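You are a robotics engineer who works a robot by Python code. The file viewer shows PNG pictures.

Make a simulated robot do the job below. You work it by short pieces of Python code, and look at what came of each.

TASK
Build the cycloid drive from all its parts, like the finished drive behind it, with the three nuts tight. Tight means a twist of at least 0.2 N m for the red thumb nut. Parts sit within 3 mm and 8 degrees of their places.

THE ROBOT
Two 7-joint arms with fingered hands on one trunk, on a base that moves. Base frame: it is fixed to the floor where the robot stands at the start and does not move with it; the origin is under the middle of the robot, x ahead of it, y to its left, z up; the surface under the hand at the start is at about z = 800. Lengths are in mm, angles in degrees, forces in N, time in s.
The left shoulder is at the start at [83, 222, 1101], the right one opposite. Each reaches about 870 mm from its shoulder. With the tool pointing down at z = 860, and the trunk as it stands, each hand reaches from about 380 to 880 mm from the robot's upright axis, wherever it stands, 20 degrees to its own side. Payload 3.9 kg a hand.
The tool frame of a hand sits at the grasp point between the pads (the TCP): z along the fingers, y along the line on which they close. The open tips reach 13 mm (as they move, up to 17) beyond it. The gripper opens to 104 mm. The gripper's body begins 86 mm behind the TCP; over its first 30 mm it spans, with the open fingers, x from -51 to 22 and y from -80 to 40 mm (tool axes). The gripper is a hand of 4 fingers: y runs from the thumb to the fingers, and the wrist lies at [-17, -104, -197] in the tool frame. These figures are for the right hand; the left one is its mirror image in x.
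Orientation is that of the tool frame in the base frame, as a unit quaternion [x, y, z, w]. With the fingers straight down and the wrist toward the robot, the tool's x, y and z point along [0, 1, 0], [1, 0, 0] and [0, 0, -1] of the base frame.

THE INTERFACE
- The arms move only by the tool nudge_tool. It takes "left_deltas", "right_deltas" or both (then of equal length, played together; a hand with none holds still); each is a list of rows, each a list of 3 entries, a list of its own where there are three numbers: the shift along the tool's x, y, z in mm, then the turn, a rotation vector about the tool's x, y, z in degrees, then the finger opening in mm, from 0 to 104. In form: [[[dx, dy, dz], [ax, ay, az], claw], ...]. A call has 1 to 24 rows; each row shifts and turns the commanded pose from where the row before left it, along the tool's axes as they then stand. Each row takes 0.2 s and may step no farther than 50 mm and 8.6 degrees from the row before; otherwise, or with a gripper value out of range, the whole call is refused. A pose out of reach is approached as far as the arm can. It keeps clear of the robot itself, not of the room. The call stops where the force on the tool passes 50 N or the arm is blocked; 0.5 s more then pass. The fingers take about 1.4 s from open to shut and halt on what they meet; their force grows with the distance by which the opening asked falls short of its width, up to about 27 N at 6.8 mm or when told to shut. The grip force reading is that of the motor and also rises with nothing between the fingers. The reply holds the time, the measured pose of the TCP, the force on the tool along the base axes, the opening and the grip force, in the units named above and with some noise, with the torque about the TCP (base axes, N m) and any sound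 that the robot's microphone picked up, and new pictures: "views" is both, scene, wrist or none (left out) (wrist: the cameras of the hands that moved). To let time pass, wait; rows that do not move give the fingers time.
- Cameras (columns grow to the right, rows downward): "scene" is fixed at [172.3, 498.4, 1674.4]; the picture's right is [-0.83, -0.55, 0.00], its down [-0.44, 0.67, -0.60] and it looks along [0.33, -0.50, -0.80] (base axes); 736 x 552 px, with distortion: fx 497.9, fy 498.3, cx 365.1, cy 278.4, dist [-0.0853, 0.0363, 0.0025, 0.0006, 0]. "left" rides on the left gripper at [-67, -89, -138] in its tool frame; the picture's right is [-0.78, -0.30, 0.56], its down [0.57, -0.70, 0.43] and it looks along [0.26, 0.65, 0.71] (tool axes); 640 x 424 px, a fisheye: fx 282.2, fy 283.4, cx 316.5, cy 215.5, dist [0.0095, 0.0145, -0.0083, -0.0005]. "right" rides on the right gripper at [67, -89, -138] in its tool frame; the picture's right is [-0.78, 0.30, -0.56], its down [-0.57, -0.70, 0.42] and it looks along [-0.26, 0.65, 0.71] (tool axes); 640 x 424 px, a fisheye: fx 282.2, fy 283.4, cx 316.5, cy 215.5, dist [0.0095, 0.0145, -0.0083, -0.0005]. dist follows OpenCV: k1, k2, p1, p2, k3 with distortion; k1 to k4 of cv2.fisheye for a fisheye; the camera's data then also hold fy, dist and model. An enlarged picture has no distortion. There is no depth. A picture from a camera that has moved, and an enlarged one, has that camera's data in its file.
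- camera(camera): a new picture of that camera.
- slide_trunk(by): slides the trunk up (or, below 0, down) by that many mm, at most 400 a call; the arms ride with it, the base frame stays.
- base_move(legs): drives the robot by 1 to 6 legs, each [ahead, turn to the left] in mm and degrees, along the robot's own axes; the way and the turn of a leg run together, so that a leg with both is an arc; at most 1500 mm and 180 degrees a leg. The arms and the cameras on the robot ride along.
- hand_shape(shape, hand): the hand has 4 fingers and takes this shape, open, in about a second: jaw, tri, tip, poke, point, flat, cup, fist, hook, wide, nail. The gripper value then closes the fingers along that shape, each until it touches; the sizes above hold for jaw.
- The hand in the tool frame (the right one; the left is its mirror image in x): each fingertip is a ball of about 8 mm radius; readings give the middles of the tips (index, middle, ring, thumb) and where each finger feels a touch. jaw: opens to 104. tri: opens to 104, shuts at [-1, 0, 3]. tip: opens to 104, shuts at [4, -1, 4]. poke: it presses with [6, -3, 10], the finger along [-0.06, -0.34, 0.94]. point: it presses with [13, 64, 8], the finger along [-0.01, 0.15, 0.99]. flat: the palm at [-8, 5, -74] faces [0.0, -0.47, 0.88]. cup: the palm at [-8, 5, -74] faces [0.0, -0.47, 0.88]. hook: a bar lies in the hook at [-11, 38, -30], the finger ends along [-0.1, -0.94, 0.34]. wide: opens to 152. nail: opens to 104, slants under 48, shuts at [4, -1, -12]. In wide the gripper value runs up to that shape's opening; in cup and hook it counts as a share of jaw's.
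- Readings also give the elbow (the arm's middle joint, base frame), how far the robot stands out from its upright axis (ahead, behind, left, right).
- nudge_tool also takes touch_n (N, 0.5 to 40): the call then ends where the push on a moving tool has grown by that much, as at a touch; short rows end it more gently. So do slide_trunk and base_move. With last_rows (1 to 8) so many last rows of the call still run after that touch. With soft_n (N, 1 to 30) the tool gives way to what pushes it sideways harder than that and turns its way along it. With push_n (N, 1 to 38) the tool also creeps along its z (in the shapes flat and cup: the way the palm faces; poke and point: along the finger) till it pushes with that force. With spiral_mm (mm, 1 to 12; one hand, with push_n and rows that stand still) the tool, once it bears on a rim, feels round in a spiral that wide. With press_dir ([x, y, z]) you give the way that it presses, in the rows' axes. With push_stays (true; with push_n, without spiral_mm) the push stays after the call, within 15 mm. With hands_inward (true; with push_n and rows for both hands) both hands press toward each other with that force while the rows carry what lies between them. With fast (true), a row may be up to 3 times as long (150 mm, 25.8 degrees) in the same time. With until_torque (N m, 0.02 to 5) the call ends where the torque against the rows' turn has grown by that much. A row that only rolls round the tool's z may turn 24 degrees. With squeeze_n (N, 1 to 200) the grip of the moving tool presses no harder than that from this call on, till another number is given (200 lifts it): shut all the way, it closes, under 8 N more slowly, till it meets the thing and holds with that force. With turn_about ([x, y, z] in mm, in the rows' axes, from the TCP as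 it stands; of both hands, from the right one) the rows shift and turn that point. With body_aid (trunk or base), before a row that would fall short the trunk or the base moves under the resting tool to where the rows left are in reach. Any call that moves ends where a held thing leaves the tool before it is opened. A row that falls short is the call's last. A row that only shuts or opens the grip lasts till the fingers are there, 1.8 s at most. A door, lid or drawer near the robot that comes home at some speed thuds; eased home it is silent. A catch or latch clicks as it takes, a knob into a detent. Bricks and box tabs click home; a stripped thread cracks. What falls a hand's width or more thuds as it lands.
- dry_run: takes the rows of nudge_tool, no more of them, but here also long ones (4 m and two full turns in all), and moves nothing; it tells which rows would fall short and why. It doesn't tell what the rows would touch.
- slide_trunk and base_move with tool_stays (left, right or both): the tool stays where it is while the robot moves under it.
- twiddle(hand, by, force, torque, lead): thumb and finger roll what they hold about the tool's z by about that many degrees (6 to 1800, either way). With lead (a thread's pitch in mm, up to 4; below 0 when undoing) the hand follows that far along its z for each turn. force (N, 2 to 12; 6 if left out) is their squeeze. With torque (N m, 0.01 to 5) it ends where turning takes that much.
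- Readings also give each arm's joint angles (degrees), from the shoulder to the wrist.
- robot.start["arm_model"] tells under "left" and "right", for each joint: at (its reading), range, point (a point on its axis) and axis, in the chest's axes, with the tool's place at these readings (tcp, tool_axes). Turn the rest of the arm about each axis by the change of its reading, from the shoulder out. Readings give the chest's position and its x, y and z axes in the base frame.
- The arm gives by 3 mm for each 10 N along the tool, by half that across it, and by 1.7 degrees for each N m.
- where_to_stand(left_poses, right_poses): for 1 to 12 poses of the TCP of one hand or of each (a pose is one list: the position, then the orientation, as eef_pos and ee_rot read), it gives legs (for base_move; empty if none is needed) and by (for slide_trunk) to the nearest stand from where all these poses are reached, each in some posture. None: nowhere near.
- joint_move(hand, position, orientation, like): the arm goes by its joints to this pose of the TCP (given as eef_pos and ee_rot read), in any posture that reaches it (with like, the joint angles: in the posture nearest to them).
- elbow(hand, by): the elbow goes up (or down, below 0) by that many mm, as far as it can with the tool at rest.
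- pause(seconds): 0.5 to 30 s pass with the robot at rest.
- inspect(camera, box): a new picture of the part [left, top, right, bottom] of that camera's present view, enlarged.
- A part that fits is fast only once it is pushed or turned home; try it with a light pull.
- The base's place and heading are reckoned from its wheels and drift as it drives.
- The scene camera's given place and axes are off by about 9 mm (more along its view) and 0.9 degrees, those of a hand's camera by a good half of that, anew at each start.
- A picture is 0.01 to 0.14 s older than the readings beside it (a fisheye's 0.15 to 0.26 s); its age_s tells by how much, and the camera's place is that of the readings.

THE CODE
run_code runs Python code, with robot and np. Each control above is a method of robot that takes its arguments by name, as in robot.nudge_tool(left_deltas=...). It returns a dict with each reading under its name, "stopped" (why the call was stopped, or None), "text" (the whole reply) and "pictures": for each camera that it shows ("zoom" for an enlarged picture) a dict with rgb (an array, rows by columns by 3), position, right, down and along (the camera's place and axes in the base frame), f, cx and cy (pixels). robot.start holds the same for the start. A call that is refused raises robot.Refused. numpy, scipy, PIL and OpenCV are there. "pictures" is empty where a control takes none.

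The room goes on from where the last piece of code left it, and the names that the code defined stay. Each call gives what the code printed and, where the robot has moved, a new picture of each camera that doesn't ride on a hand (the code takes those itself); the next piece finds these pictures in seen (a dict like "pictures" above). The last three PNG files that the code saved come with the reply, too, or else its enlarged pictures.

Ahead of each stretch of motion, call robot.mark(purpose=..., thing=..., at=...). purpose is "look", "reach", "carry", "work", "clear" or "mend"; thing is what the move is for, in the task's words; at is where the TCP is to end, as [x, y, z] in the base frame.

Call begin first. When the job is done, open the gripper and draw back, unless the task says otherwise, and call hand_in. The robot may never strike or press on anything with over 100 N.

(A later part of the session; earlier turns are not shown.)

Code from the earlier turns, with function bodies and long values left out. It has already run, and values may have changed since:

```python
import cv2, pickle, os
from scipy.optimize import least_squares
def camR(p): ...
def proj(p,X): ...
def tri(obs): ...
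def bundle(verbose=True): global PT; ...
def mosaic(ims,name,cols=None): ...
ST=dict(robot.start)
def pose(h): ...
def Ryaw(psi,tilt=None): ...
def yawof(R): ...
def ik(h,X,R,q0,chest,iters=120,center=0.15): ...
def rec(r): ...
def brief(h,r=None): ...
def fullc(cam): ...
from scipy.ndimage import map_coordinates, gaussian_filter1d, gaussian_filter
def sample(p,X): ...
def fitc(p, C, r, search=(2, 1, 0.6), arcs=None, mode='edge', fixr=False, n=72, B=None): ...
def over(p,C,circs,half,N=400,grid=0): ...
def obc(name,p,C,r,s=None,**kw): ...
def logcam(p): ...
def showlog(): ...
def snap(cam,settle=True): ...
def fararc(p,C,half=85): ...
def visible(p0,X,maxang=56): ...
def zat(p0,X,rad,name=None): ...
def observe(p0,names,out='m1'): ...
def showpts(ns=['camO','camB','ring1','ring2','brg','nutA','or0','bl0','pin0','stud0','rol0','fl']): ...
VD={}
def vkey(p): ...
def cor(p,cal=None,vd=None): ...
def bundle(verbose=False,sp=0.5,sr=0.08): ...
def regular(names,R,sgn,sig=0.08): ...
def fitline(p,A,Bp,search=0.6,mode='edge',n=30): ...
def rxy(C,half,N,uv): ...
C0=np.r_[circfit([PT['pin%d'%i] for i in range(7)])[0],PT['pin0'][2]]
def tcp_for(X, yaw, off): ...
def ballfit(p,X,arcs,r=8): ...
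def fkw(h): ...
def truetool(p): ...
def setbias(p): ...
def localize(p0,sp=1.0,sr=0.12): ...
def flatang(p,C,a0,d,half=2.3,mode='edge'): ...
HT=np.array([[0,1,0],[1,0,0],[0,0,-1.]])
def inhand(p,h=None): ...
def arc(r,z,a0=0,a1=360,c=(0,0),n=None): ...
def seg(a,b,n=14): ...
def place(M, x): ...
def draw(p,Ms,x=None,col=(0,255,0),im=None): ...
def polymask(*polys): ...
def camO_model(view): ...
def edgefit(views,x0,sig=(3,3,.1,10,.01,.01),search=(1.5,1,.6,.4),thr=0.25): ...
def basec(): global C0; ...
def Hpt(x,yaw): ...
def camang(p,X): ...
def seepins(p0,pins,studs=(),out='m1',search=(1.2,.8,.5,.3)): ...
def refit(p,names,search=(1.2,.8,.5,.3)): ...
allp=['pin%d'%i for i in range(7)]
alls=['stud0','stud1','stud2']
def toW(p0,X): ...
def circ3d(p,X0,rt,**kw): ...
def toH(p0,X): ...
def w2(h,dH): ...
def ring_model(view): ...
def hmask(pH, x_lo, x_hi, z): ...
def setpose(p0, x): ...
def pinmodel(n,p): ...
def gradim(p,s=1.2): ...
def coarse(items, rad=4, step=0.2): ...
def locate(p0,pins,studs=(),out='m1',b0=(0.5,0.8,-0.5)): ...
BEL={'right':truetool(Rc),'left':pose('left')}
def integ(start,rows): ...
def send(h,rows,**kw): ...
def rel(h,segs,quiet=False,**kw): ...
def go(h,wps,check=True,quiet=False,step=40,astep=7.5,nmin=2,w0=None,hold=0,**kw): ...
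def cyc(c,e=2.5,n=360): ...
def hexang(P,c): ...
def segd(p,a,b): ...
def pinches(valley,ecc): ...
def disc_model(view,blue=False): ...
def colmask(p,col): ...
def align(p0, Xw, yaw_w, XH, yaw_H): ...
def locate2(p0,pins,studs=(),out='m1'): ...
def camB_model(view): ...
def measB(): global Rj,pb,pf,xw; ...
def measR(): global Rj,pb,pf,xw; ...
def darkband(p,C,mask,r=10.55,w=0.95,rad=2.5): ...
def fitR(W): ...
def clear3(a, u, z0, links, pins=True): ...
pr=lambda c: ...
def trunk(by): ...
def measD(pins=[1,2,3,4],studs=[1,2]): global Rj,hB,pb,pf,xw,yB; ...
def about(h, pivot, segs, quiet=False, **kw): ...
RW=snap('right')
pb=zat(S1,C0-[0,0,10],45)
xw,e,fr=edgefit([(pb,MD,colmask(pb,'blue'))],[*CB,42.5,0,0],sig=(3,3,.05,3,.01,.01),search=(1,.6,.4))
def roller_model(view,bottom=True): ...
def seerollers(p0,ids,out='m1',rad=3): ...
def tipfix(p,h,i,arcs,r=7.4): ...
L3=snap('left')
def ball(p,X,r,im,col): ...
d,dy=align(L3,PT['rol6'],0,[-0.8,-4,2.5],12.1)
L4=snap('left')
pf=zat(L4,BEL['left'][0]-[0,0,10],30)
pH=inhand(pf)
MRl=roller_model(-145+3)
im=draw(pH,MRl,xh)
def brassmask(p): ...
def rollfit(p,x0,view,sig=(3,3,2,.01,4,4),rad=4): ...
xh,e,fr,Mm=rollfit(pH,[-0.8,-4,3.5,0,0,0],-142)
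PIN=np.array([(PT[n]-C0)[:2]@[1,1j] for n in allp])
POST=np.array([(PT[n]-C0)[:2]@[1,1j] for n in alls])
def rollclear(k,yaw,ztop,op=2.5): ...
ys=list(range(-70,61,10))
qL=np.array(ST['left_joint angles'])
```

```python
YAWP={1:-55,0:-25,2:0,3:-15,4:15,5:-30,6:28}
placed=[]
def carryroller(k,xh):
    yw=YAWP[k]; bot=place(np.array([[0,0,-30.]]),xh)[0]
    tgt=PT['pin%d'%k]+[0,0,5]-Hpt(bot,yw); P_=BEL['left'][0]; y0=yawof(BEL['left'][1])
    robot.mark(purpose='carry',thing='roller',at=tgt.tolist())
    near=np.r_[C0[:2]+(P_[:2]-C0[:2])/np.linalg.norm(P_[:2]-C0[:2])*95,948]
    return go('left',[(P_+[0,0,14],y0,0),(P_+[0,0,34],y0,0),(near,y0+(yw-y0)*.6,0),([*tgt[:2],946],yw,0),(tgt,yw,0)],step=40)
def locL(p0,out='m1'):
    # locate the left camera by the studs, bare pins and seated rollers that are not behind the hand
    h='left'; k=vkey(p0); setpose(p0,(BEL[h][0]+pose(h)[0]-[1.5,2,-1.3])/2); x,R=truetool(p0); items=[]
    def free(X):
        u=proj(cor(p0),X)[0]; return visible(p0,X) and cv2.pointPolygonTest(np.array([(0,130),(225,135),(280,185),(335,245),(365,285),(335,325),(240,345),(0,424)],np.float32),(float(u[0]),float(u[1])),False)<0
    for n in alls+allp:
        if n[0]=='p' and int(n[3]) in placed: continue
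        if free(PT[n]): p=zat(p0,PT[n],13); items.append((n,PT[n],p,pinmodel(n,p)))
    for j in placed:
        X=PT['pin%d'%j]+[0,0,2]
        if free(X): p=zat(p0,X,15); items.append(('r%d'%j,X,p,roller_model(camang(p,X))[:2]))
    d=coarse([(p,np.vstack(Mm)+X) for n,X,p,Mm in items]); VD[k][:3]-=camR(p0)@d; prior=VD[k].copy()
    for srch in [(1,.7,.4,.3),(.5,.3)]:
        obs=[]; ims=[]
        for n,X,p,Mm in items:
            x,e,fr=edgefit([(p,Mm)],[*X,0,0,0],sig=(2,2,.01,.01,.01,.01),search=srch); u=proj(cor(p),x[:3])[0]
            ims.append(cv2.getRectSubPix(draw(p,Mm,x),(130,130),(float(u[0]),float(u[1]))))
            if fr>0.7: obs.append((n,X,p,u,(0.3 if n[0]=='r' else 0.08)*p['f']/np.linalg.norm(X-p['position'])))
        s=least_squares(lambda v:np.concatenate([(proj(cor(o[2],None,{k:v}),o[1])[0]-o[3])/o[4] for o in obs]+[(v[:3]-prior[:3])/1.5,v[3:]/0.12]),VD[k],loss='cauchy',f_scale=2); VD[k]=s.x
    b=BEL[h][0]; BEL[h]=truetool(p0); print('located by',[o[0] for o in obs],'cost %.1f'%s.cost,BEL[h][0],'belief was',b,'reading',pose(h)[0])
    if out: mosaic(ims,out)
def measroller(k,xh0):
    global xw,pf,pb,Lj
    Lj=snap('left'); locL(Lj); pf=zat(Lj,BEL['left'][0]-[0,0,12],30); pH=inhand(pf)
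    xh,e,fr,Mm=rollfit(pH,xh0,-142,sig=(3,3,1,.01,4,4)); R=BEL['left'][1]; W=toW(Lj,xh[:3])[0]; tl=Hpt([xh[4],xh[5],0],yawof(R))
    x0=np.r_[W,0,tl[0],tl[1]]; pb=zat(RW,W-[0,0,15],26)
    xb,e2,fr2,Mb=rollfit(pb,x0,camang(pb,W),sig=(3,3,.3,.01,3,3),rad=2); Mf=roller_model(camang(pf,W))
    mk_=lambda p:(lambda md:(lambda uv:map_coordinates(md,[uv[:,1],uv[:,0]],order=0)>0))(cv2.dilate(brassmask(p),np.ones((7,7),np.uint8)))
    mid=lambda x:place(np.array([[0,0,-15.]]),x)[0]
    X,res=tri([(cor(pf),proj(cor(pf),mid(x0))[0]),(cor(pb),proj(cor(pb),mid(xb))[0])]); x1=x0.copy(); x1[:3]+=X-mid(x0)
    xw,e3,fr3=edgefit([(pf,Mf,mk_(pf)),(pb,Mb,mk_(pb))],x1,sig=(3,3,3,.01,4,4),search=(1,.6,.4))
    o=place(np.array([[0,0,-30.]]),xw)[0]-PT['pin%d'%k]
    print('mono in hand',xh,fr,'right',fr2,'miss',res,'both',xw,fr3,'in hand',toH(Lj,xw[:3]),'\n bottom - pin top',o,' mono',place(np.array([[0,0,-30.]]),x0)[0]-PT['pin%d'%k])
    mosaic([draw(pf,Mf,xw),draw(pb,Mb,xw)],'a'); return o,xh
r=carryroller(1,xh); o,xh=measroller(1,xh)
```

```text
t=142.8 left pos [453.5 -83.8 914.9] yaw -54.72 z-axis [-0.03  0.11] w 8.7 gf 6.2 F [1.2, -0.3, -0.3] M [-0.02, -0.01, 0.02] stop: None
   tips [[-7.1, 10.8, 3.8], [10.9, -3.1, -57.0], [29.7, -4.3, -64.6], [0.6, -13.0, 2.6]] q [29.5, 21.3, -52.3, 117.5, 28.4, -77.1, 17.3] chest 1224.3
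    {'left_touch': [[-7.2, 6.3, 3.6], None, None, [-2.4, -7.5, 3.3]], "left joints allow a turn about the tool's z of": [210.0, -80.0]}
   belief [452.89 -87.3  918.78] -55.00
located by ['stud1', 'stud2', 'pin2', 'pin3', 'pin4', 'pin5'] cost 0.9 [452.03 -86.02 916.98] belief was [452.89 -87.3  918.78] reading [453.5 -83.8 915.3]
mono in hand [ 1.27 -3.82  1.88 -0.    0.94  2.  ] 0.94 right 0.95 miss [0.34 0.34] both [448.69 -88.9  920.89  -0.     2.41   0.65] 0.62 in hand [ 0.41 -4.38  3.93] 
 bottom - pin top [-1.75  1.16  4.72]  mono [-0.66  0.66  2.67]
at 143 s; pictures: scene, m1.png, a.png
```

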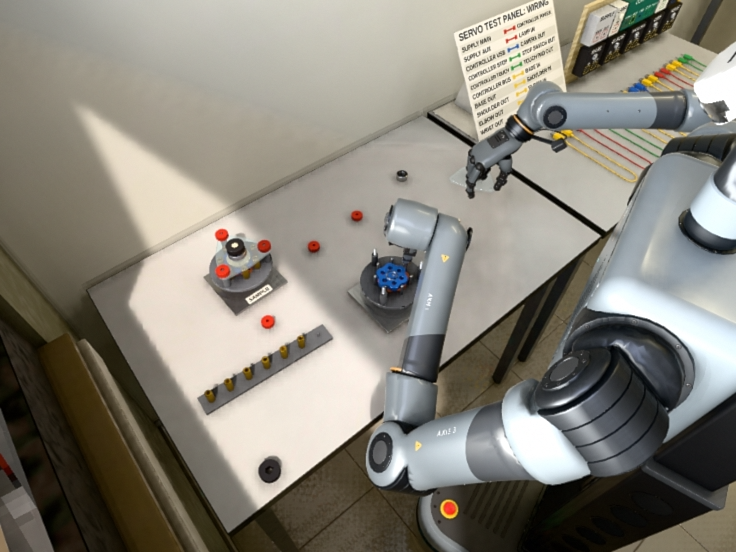

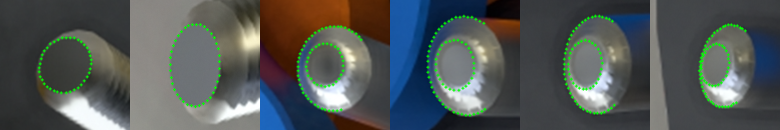

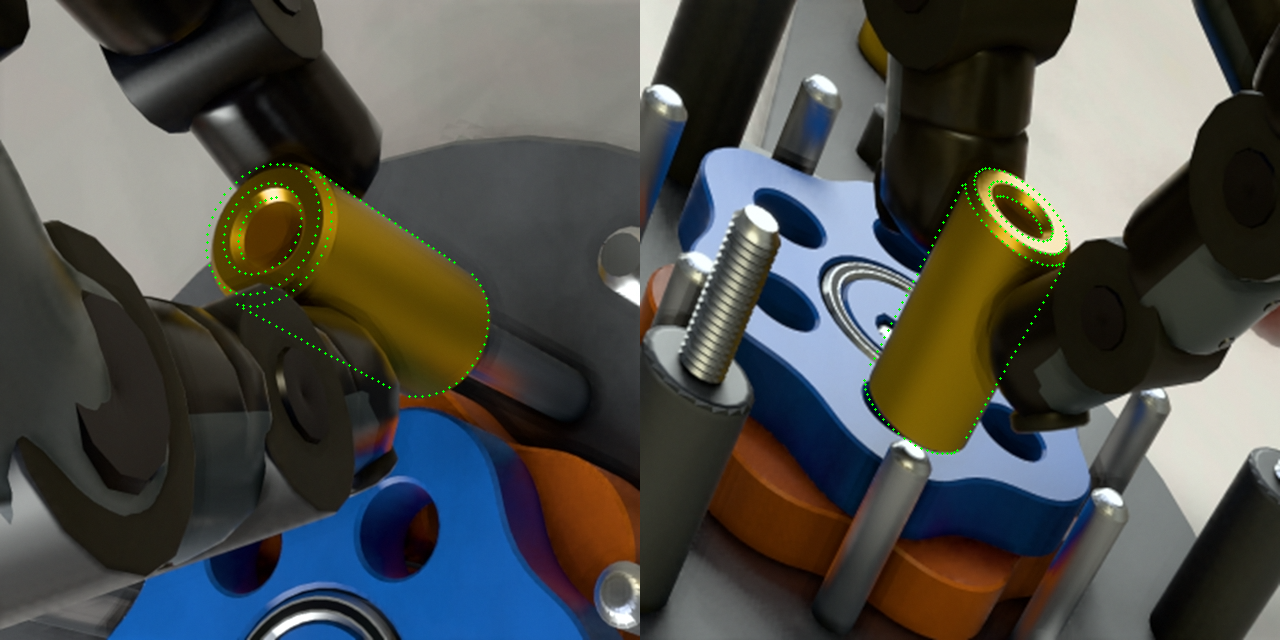

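```python
def locany(p0,names,out=None,x0=None):
    h=p0['cam']; k=vkey(p0); setpose(p0,BEL[h][0] if x0 is None else x0); items=[]
    for n in names:
        if n[0]=='p' and int(n[3]) in placed:
            X=PT[n]+[0,0,2]
            if visible(p0,X): p=zat(p0,X,15); items.append(('r'+n[3],X,p,roller_model(camang(p,X))[:2]))
        elif visible(p0,PT[n]): p=zat(p0,PT[n],13); items.append((n,PT[n],p,pinmodel(n,p)))
    d=coarse([(p,np.vstack(Mm)+X) for n,X,p,Mm in items],3); VD[k][:3]-=camR(p0)@d; prior=VD[k].copy()
    for srch in [(1,.7,.4,.3),(.5,.3)]:
        obs=[]; ims=[]
        for n,X,p,Mm in items:
            x,e,fr=edgefit([(p,Mm)],[*X,0,0,0],sig=(2,2,.01,.01,.01,.01),search=srch); u=proj(cor(p),x[:3])[0]
            ims.append(cv2.getRectSubPix(draw(p,Mm,x),(130,130),(float(u[0]),float(u[1]))))
            if fr>0.7: obs.append((n,X,p,u,(0.3 if n[0]=='r' else 0.1)*p['f']/np.linalg.norm(X-p['position'])))
        s=least_squares(lambda v:np.concatenate([(proj(cor(o[2],None,{k:v}),o[1])[0]-o[3])/o[4] for o in obs]+[(v[:3]-prior[:3])/1.5,v[3:]/0.12]),VD[k],loss='cauchy',f_scale=2); VD[k]=s.x
    BEL[h]=truetool(p0); print(h,'located by',[o[0] for o in obs],'cost %.1f'%s.cost,BEL[h][0])
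    if out: mosaic(ims,out)
def measroller(k,xh0,settle=True):
    global xw,pf,pb,Lj,RW
    Lj=snap('left',settle); locL(Lj,None); pf=zat(Lj,BEL['left'][0]-[0,0,12],30); pH=inhand(pf)
    RW=snap('right',False); locany(RW,[n for n in ['pin0','pin1','pin3','pin4','pin6'] if n!='pin%d'%k]+alls)
    xh,e,fr,Mm=rollfit(pH,xh0,-142,sig=(3,3,1,.01,4,4)); R=BEL['left'][1]; W=toW(Lj,xh[:3])[0]; tl=Hpt([xh[4],xh[5],0],yawof(R))
    x0=np.r_[W,0,tl[0],tl[1]]; pb=zat(RW,W-[0,0,15],26)
    xb,e2,fr2,Mb=rollfit(pb,x0,camang(pb,W),sig=(3,3,.3,.01,3,3),rad=2); Mf=roller_model(camang(pf,W))
    mk_=lambda p:(lambda md:(lambda uv:map_coordinates(md,[uv[:,1],uv[:,0]],order=0)>0))(cv2.dilate(brassmask(p),np.ones((7,7),np.uint8)))
    mid=lambda x:place(np.array([[0,0,-15.]]),x)[0]
    X,res=tri([(cor(pf),proj(cor(pf),mid(x0))[0]),(cor(pb),proj(cor(pb),mid(xb))[0])]); x1=x0.copy(); x1[:3]+=X-mid(x0)
    xw,e3,fr3=edgefit([(pf,Mf,mk_(pf)),(pb,Mb,mk_(pb))],x1,sig=(3,3,3,.01,4,4),search=(1,.6,.4))
    o=place(np.array([[0,0,-30.]]),xw)[0]-PT['pin%d'%k]; om=place(np.array([[0,0,-30.]]),x0)[0]-PT['pin%d'%k]
    print('mono in hand',xh,fr,'right',fr2,'miss',res,'both',xw,fr3,'in hand',toH(Lj,xw[:3]),'\n bottom - pin top',o,' mono',om)
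    mosaic([cv2.resize(draw(pf,Mf,xw),(480,480)),cv2.resize(draw(pb,Mb,xw),(480,480))],'a'); return o,xh
o,xh=measroller(1,xh,False)
```

```text
located by ['stud1', 'stud2', 'pin2', 'pin3', 'pin4', 'pin5'] cost 0.9 [452.03 -86.02 916.98] belief was [452.03 -86.02 916.98] reading [453.5 -83.8 915.3]
right located by ['pin0', 'pin4', 'pin6', 'stud0', 'stud1', 'stud2'] cost 3.2 [ 398.84 -339.69  928.99]
mono in hand [ 1.44 -3.7   1.64 -0.    0.87  2.09] 0.94 right 0.97 miss [0.03 0.03] both [448.74 -88.91 920.05  -0.     2.32   0.02] 0.94 in hand [ 0.44 -4.34  3.08] 
 bottom - pin top [-1.38  1.11  3.87]  mono [-0.52  0.61  2.43]
at 143 s; pictures: a.png
```

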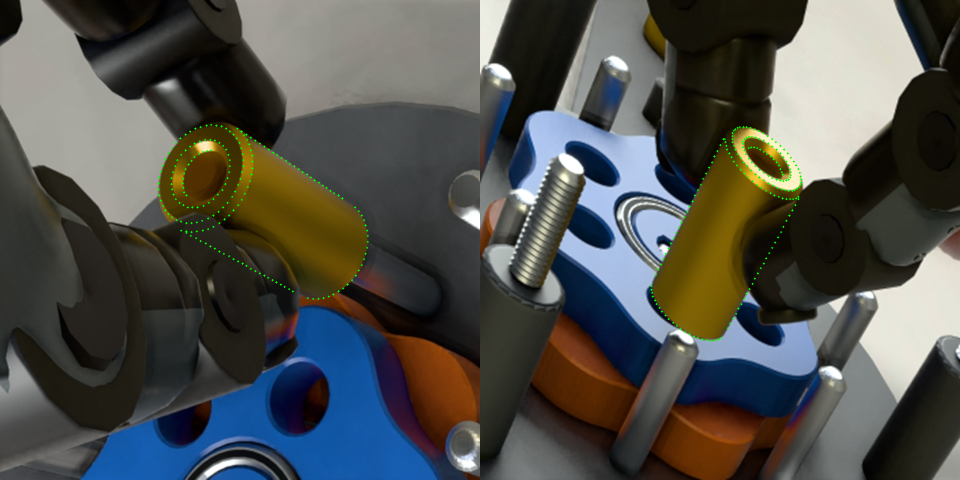

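```python
def insertroller(k,o,xw):
    bot=PT['pin%d'%k]+o; robot.mark(purpose='carry',thing='roller',at=(BEL['left'][0]+[-o[0],-o[1],-o[2]-21]).tolist())
    r=about('left',bot,[([-o[0],-o[1],1.5-o[2]],[-xw[4],-xw[5],0],0,2),([0,0,-4.5],[0,0,0],0,2),([0,0,-18],[0,0,0],0,5)],touch_n=4)
    return r
r=insertroller(1,o,xw); print(BEL['left'][0])
RW=snap('right',False); pb=zat(RW,PT['pin1']-[0,0,5],30); Lj=snap('left',False); pf=zat(Lj,PT['pin1']-[0,0,5],30); mosaic([pf['rgb'],pb['rgb']],'a')
```

```text
t=145.5 left pos [455.8 -85.  892.2] yaw -54.70 z-axis [ 0.   -2.28] w 8.7 gf 5.6 F [-0.6, -0.7, 0.0] M [0.0, 0.01, 0.02] stop: None
   tips [[-7.1, 10.8, 3.8], [10.9, -3.1, -57.0], [29.7, -4.3, -64.6], [0.6, -13.0, 2.6]] q [26.4, 22.1, -52.9, 115.8, 27.2, -71.1, 15.8] chest 1224.3
    {'left_touch': [[-7.1, 6.5, 5.0], None, None, [-2.4, -8.5, 3.7]], "left joints allow a turn about the tool's z of": [200.0, -70.0]}
[453.4  -86.04 892.02]
at 146 s; pictures: scene, a.png
```

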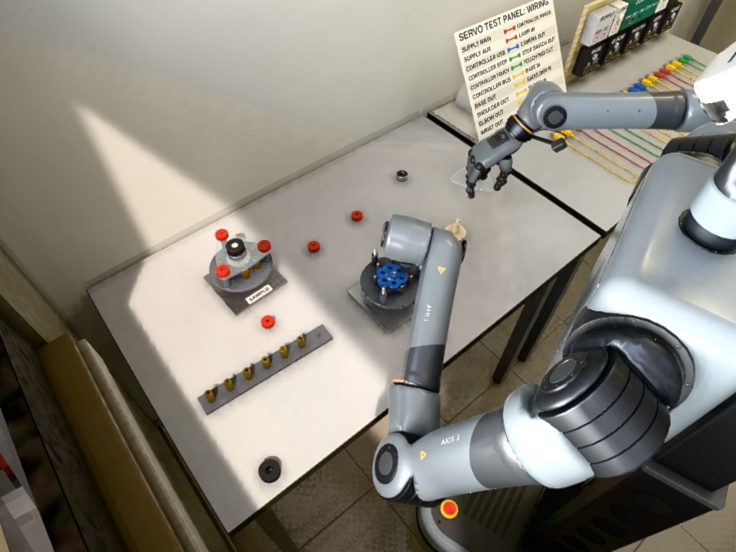

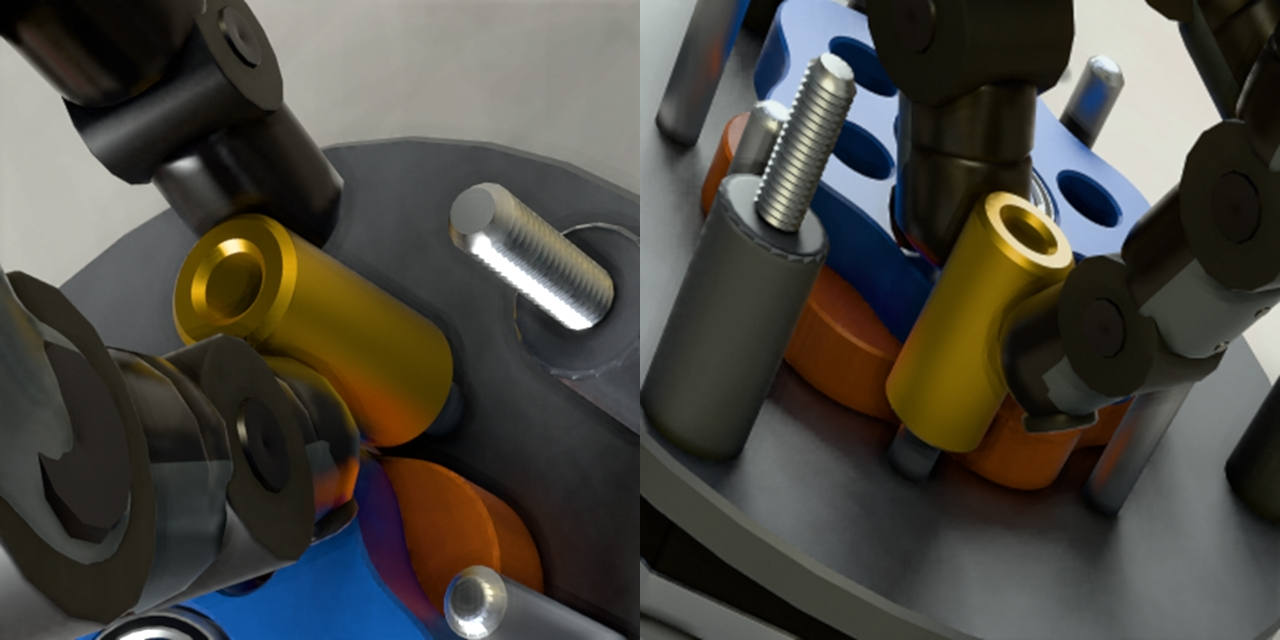

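```python
def release_and_next(k,i):
    robot.mark(purpose='clear',thing='roller',at=(BEL['left'][0]+[0,0,50]).tolist())
    rel('left',[([0,0,0],0,16,1),([0,0,6],0,16,1)],quiet=True); placed.append(k)
    if i is None: return
    yw=-12; tgt=np.r_[PT['rol%d'%i][:2]-Hpt([0.3,-4,0],yw)[:2],856]; P_=BEL['left'][0]; y0=yawof(BEL['left'][1])
    robot.mark(purpose='reach',thing='roller',at=tgt.tolist())
    u=(tgt[:2]-C0[:2]); u/=np.linalg.norm(u)
    return go('left',[([*P_[:2],926],y0,18),(np.r_[C0[:2]+u*85,935],y0+(yw-y0)*.6,24),([*(tgt[:2]-u*12),885],yw,26),(tgt,yw,26)],w0=16,quiet=True)
def checkrollers(out='m1'):
    global RW
    RW=snap('right',False); locany(RW,['pin0','pin1','pin3','pin4','pin6']+alls); ims=[]
    S1=fullc('scene'); ps=zat(S1,C0-[0,0,10],55); pr_=zat(RW,C0-[0,0,10],55); a=ps['rgb'].copy(); b=pr_['rgb'].copy()
    for j in placed:
        X=PT['pin%d'%j]+[0,0,2]; draw(ps,roller_model(camang(ps,X))[:1],[*X,0,0,0],im=a); draw(pr_,roller_model(camang(pr_,X))[:1],[*X,0,0,0],im=b)
    mosaic([a,b],out)
def pickroller(i):
    global xh
    n='rol%d'%i; L=snap('left'); setpose(L,(BEL['left'][0]+pose('left')[0]-[1.5,2,-1.3])/2); p=zat(L,PT[n]-[0,0,10],26)
    x,e,fr,Mm=rollfit(p,np.r_[PT[n],0,0,0],camang(p,PT[n]),sig=(3,3,.7,.01,.5,.5)); print(n,x[:3]-PT[n],fr,'in hand',toH(L,x[:3]))
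    if fr<0.75: mosaic([draw(p,Mm,x)],'a'); raise RuntimeError('roller not seen where expected')
    t=truetool(L); BEL['left']=(t[0]-(x[:3]-PT[n]),t[1])
    d,dy=align(L,x[:3],yawof(t[1]),[0.3,-4,2.8],0)
    rel('left',[(d*[1,1,.3],0,26,1),(d*[0,0,.7],0,26,3)],touch_n=3,quiet=True)
    r=rel('left',[([0,0,0],0,0,1)],squeeze_n=6,quiet=True); print('w',ST['left_width'],ST['left_grasp_force'],r.get('left_touch'))
    L=snap('left',False); pf=zat(L,BEL['left'][0]-[0,0,10],30); pH=inhand(pf)
    xh,e,fr,Mm=rollfit(pH,[0.3,-4,2.8,0,0,0],-142,sig=(3,3,1,.01,4,4)); print('held',xh,fr)
    assert 6<ST['left_width']<14 and fr>0.7
release_and_next(1,5); brief('left'); checkrollers()
```

```text
t=149.5 left pos [550.5 158.3 856.4] yaw -12.34 z-axis [ 0.22 -0.27] w 24.1 gf 0.0 F [-0.4, 0.2, -0.4] M [-0.02, -0.01, 0.0] stop: None
   tips [[-9.2, 21.0, 5.0], [10.2, -2.8, -45.7], [30.2, -7.5, -53.0], [-0.1, -22.2, 3.2]] q [11.4, 34.0, -31.3, 113.5, 17.0, -69.7, 31.8] chest 1224.3
right located by ['pin0', 'r1', 'pin3', 'pin4', 'pin6', 'stud0', 'stud1', 'stud2'] cost 1.7 [ 398.81 -339.44  929.19]
at 150 s; pictures: scene, m1.png
```

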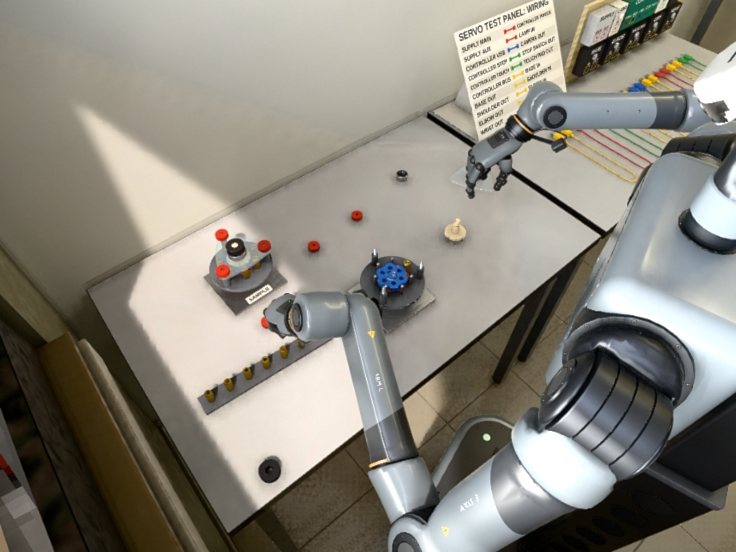

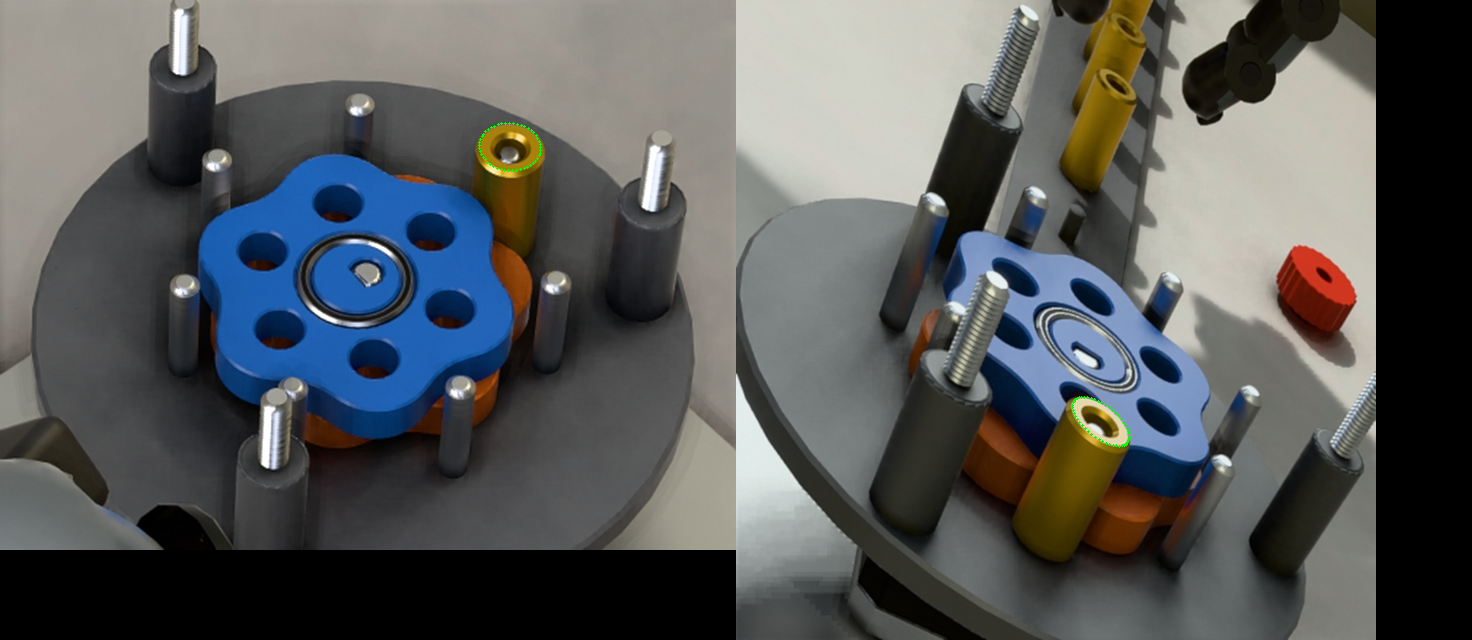

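```python
pickroller(5); r=carryroller(6,xh); o,xh=measroller(6,xh)
```

```text
rol5 [-0.85  1.2  -0.98] 0.93 in hand [ -1.67  -2.44 -20.15]
w 8.6 5.9 [[-4.3, 5.0, 4.4], None, None, [-2.4, -8.8, 2.4]]
held [ 0.74 -1.41  2.93 -0.   -0.53  0.96] 0.97
t=155.2 left pos [501.4 -54.  917.3] yaw 27.99 z-axis [-0.12 -0.2 ] w 8.1 gf 6.0 F [-0.4, 0.6, -1.0] M [0.04, 0.0, -0.02] stop: None
   tips [[-8.1, 10.3, 4.1], [10.4, -2.7, -57.6], [29.4, -3.9, -64.3], [-0.9, -13.6, 2.5]] q [29.6, -0.8, -53.0, 96.1, -14.7, -110.1, 81.9] chest 1224.4
    {'left_touch': [[-6.3, 5.1, 3.9], None, None, [-3.1, -8.3, 2.8]], "left joints allow a turn about the tool's z of": [280.0, -10.0]}
   belief [498.44 -54.35 918.2 ] 28.00
located by ['stud1', 'pin0', 'pin2', 'pin3', 'r1'] cost 3.6 [499.81 -55.72 917.76] belief was [498.44 -54.35 918.2 ] reading [501.6 -53.6 917.3]
right located by ['pin0', 'r1', 'pin4', 'stud0', 'stud1', 'stud2'] cost 2.5 [ 398.82 -339.54  929.06]
mono in hand [ 1.03 -1.87  2.77  0.   -0.36  1.05] 0.94 right 0.87 miss [0.12 0.12] both [500.98 -58.1  922.12   0.    -0.58   0.24] 0.89 in hand [-0.11 -2.66  4.35] 
 bottom - pin top [ 1.4  -2.67  5.99]  mono [ 1.77 -1.56  4.41]
at 156 s; pictures: scene, a.png
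```

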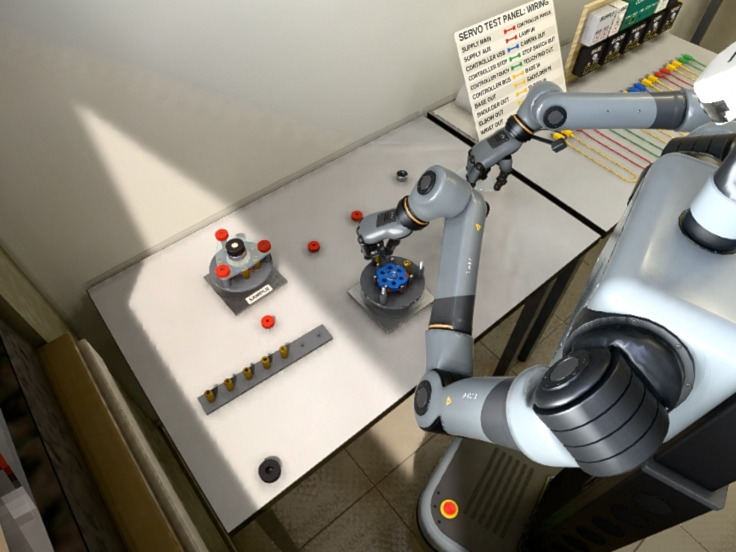

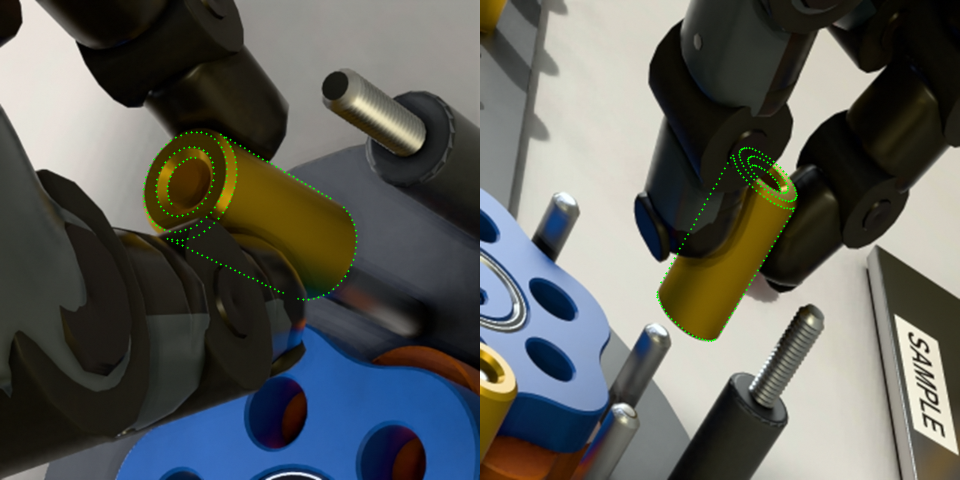

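```python
def insertroller(k,o,xw):
    bot=PT['pin%d'%k]+o; dz=max(892.6-BEL['left'][0][2],-o[2]-21.5); robot.mark(purpose='carry',thing='roller',at=(BEL['left'][0]+[-o[0],-o[1],dz]).tolist())
    d1=min(0,1.5-o[2]); tl=np.array([-xw[4],-xw[5],0])*(np.hypot(xw[4],xw[5])>1)
    r=about('left',bot,[([-o[0],-o[1],d1],tl,0,2),([0,0,-4.5],[0,0,0],0,2),([0,0,dz-d1+4.5],[0,0,0],0,5)],touch_n=4); print('belief',BEL['left'][0])
    Rr=snap('right',False); pb=zat(Rr,PT['pin%d'%k]-[0,0,3],30); Lj=snap('left',False); pf=zat(Lj,PT['pin%d'%k]-[0,0,3],30); mosaic([cv2.resize(pf['rgb'],(480,480)),cv2.resize(pb['rgb'],(480,480))],'a')
    return r
r=insertroller(6,o,xw)
```

```text
t=157.9 left pos [499.4 -51.  890.7] yaw 28.15 z-axis [ 0.08 -0.31] w 8.1 gf 6.0 F [-0.4, -1.0, -0.2] M [0.02, 0.02, -0.01] stop: None
   tips [[-8.1, 10.3, 4.1], [10.4, -2.7, -57.6], [29.4, -3.9, -64.3], [-0.9, -13.6, 2.5]] q [27.3, 0.3, -54.1, 94.9, -15.4, -106.8, 83.3] chest 1224.3
    {'left_touch': [[-6.2, 4.9, 3.8], None, None, [-3.5, -7.8, 2.8]], "left joints allow a turn about the tool's z of": [280.0, -10.0]}
belief [498.41 -53.05 892.6 ]
at 158 s; pictures: scene, a.png
```

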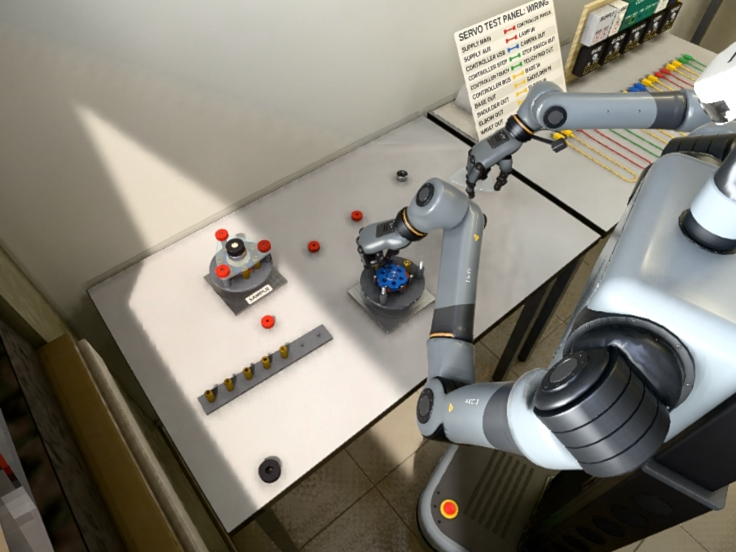

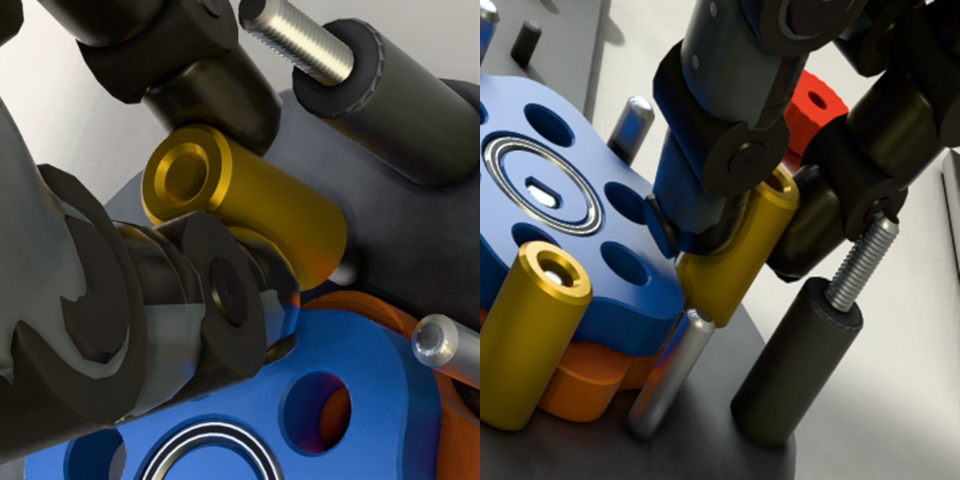

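```python
release_and_next(6,4); checkrollers()
pickroller(4); r=carryroller(5,xh); o,xh=measroller(5,xh)
```

```text
right located by ['pin0', 'r1', 'pin3', 'pin4', 'r6', 'stud0', 'stud1', 'stud2'] cost 2.1 [ 398.82 -339.57  929.17]
rol4 [ 0.62  0.12 -0.92] 0.96 in hand [  0.93  -5.11 -19.36]
w 4.1 5.9 [[-5.5, 5.3, 4.4], None, None, [-0.8, -8.6, 3.7]]
held [ 0.15 -2.19  2.57 -0.   -0.99  0.25] 0.98
Traceback (most recent call last):
  File "code96", line 3, in <module>
    pickroller(4); r=carryroller(5,xh); o,xh=measroller(5,xh)
    ~~~~~~~~~~^^^
  File "code93", line 28, in pickroller
    assert 6<ST['left_width']<14 and fr>0.7
           ^^^^^^^^^^^^^^^^^^^^^^^^^^^^^^^^
AssertionError
at 165 s; pictures: scene, m1.png
```

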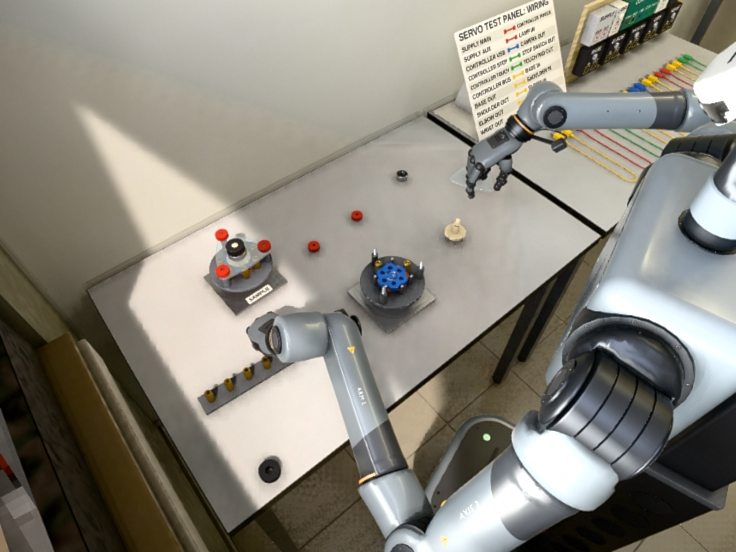

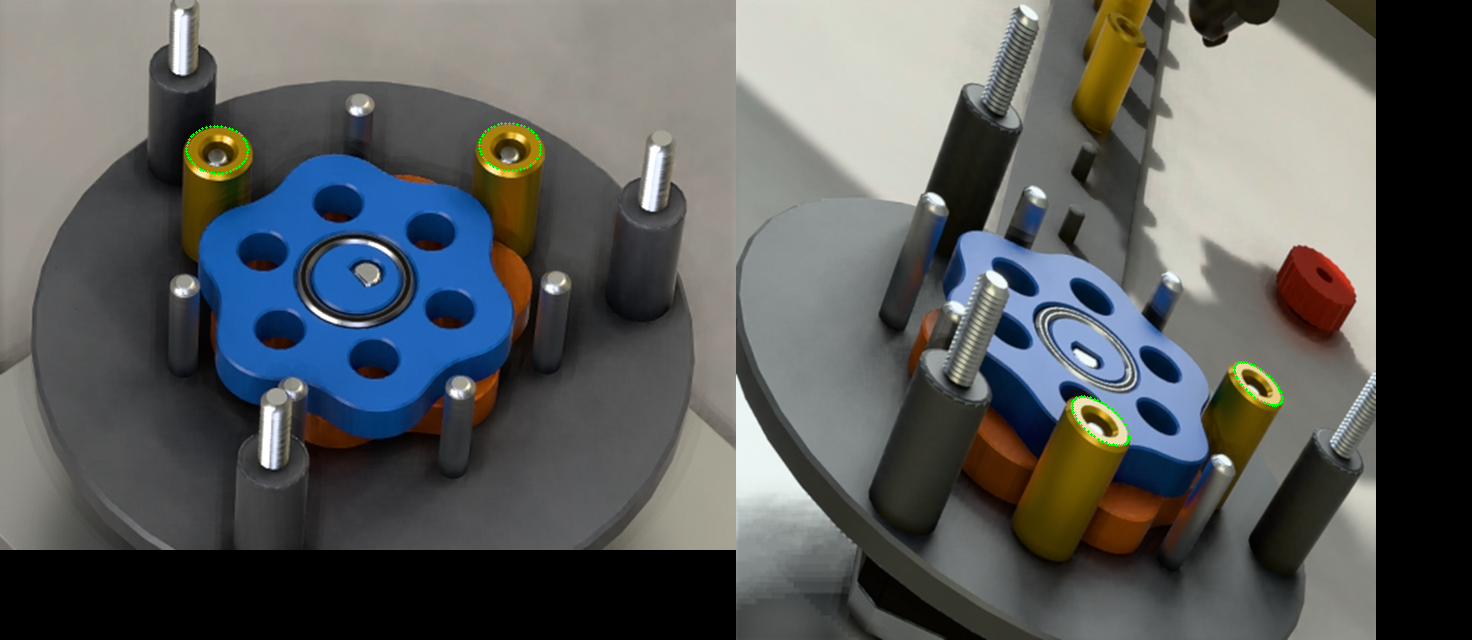

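```python
def pickroller(i):
    global xh
    n='rol%d'%i; L=snap('left'); setpose(L,(BEL['left'][0]+pose('left')[0]-[1.5,2,-1.3])/2); p=zat(L,PT[n]-[0,0,10],26)
    x,e,fr,Mm=rollfit(p,np.r_[PT[n],0,0,0],camang(p,PT[n]),sig=(3,3,.7,.01,.5,.5)); print(n,x[:3]-PT[n],fr,'in hand',toH(L,x[:3]))
    if fr<0.75: mosaic([draw(p,Mm,x)],'a'); raise RuntimeError('roller not seen where expected')
    t=truetool(L); BEL['left']=(t[0]-(x[:3]-PT[n]),t[1])
    d,dy=align(L,x[:3],yawof(t[1]),[0.3,-3.8,2.0],0)
    rel('left',[(d*[1,1,.3],0,26,1),(d*[0,0,.7],0,26,3)],touch_n=3,quiet=True)
    r=rel('left',[([0,0,0],0,0,1)],squeeze_n=6,quiet=True); tc=r.get('left_touch'); print('w',ST['left_width'],ST['left_grasp_force'],tc)
    L=snap('left',False); pf=zat(L,BEL['left'][0]-[0,0,10],30); pH=inhand(pf)
    xh,e,fr,Mm=rollfit(pH,[0.3,-3,2.5,0,0,0],-142,sig=(3,3,1,.01,4,4)); print('held',xh,fr)
    assert tc and tc[0] and tc[3] and tc[0][1]-tc[3][1]>10 and fr>0.7
r=carryroller(5,xh); o,xh=measroller(5,xh)
```

```text
t=167.9 left pos [490.  -21.8 918.3] yaw -29.90 z-axis [ 0.27 -0.24] w 5.3 gf 6.2 F [-0.5, 0.1, 0.5] M [0.04, 0.04, -0.02] stop: None
   tips [[-7.9, 9.7, 4.6], [11.0, -2.2, -57.1], [30.1, -4.9, -63.6], [1.5, -13.8, 2.9]] q [25.8, 25.2, -49.3, 119.6, 16.2, -81.4, 36.3] chest 1224.0
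    {'left_touch': [[-4.8, 4.6, 4.8], None, None, [-0.9, -8.0, 4.3]], "left joints allow a turn about the tool's z of": [220.0, -70.0]}
   belief [489.04 -22.56 918.47] -30.00
located by ['stud0', 'stud1', 'stud2', 'pin0', 'pin2', 'pin3', 'pin4', 'r1', 'r6'] cost 2.6 [488.43 -22.29 920.08] belief was [489.04 -22.56 918.47] reading [489.5 -21.3 918.1]
right located by ['pin0', 'r1', 'pin4', 'r6', 'stud0', 'stud1', 'stud2'] cost 2.3 [ 398.77 -339.56  929.08]
mono in hand [ 1.23 -2.38  2.61 -0.    0.08  2.14] 0.96 right 0.83 miss [0. 0.] both [486.96 -25.07 924.23   0.     0.98   1.25] 0.91 in hand [ 0.13 -3.13  4.16] 
 bottom - pin top [-1.4   0.37  8.2 ]  mono [-0.36  0.56  6.67]
at 168 s; pictures: scene, a.png
```

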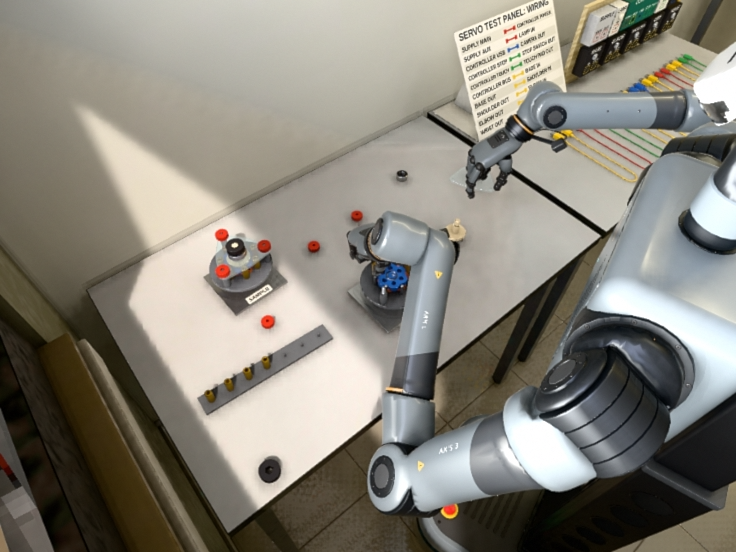

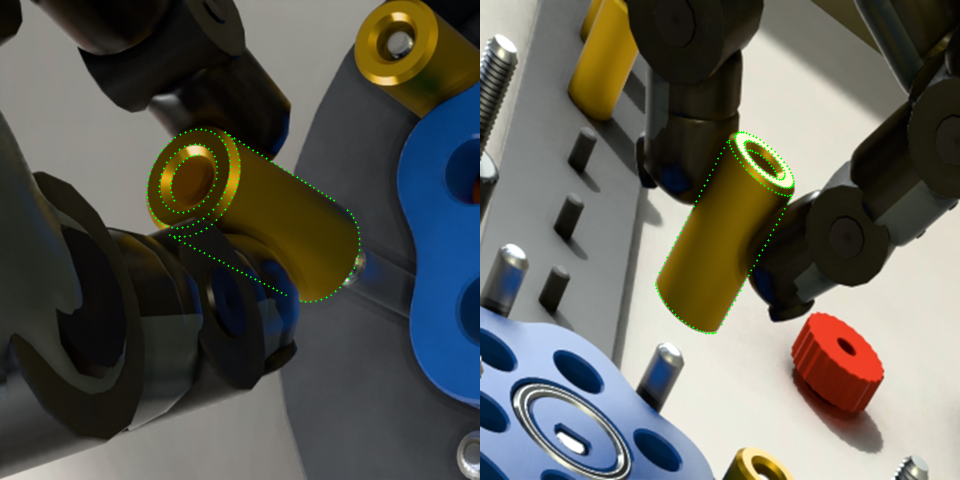

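```python
MB_=np.array([-1.1,-0.75,1.55,0,0,0])
def cycle(k,inext,knext):
    global o,xh,r
    assert np.hypot(*o[:2])<4.5 and 1<o[2]<12
    r=insertroller(k,o,xw)
    if r['stopped']: print('stopped on the way down'); return
    release_and_next(k,inext)
    if inext is None: return
    checkrollers(); pickroller(inext); r=carryroller(knext,xh+MB_); o,xh=measroller(knext,xh)
cycle(5,3,0)
```

```text
t=170.6 left pos [489.5 -19.8 889.4] yaw -29.83 z-axis [ 1.63 -1.44] w 6.4 gf 5.7 F [1.9, -2.3, 0.8] M [-0.01, 0.0, -0.01] stop: None
   tips [[-7.9, 9.7, 4.6], [11.0, -2.2, -57.1], [29.8, -4.6, -64.0], [1.1, -12.8, 3.1]] q [22.3, 26.1, -50.9, 117.7, 12.7, -75.0, 36.4] chest 1224.0
    {'left_touch': [[-6.2, 6.7, 5.3], None, None, [-2.0, -6.4, 2.9]], "left joints allow a turn about the tool's z of": [220.0, -80.0]}
belief [489.26 -22.21 892.6 ]
right located by ['pin0', 'r1', 'pin3', 'pin4', 'r6', 'stud0', 'stud1', 'stud2'] cost 2.4 [ 398.56 -339.53  929.16]
rol3 [ 0.73  0.78 -0.04] 0.98 in hand [  1.05  -2.99 -16.61]
w 9.3 5.2 [[-6.7, 5.5, 3.8], None, None, [-3.3, -8.1, 3.4]]
held [ 0.17 -4.37  2.26 -0.    0.24  1.96] 0.97
t=181.2 left pos [489.8 -79.3 917.2] yaw -24.75 z-axis [-0.17 -0.38] w 9.5 gf 6.6 F [0.5, 0.6, -0.1] M [-0.02, 0.04, -0.04] stop: None
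   tips [[-7.6, 9.7, 4.2], [11.1, -3.1, -56.8], [29.7, -4.1, -63.9], [-0.5, -14.2, 1.4]] q [31.8, 17.5, -55.7, 112.1, 11.0, -84.3, 46.6] chest 1223.9
    {'left_touch': [[-8.7, 4.4, 4.7], None, None, [-2.8, -8.2, 3.1]], "left joints allow a turn about the tool's z of": [230.0, -60.0]}
   belief [486.61 -80.43 917.39] -25.00
located by ['stud1', 'stud2', 'pin2', 'pin3', 'pin4', 'r5'] cost 1.0 [487.23 -80.13 918.55] belief was [486.61 -80.43 917.39] reading [489.7 -79.2 917.5]
right located by ['r1', 'pin3', 'pin4', 'r6', 'stud0', 'stud1', 'stud2'] cost 3.5 [ 399.03 -338.87  928.39]
mono in hand [ 0.26 -4.95  1.82 -0.    1.02  2.96] 0.96 right 0.95 miss [0.14 0.14] both [484.56 -84.82 921.29  -0.     2.29   2.79] 0.87 in hand [-0.46 -5.39  2.72] 
 bottom - pin top [0.35 0.51 5.13]  mono [1.46 0.54 4.22]
at 182 s; pictures: scene, m1.png, a.png
```

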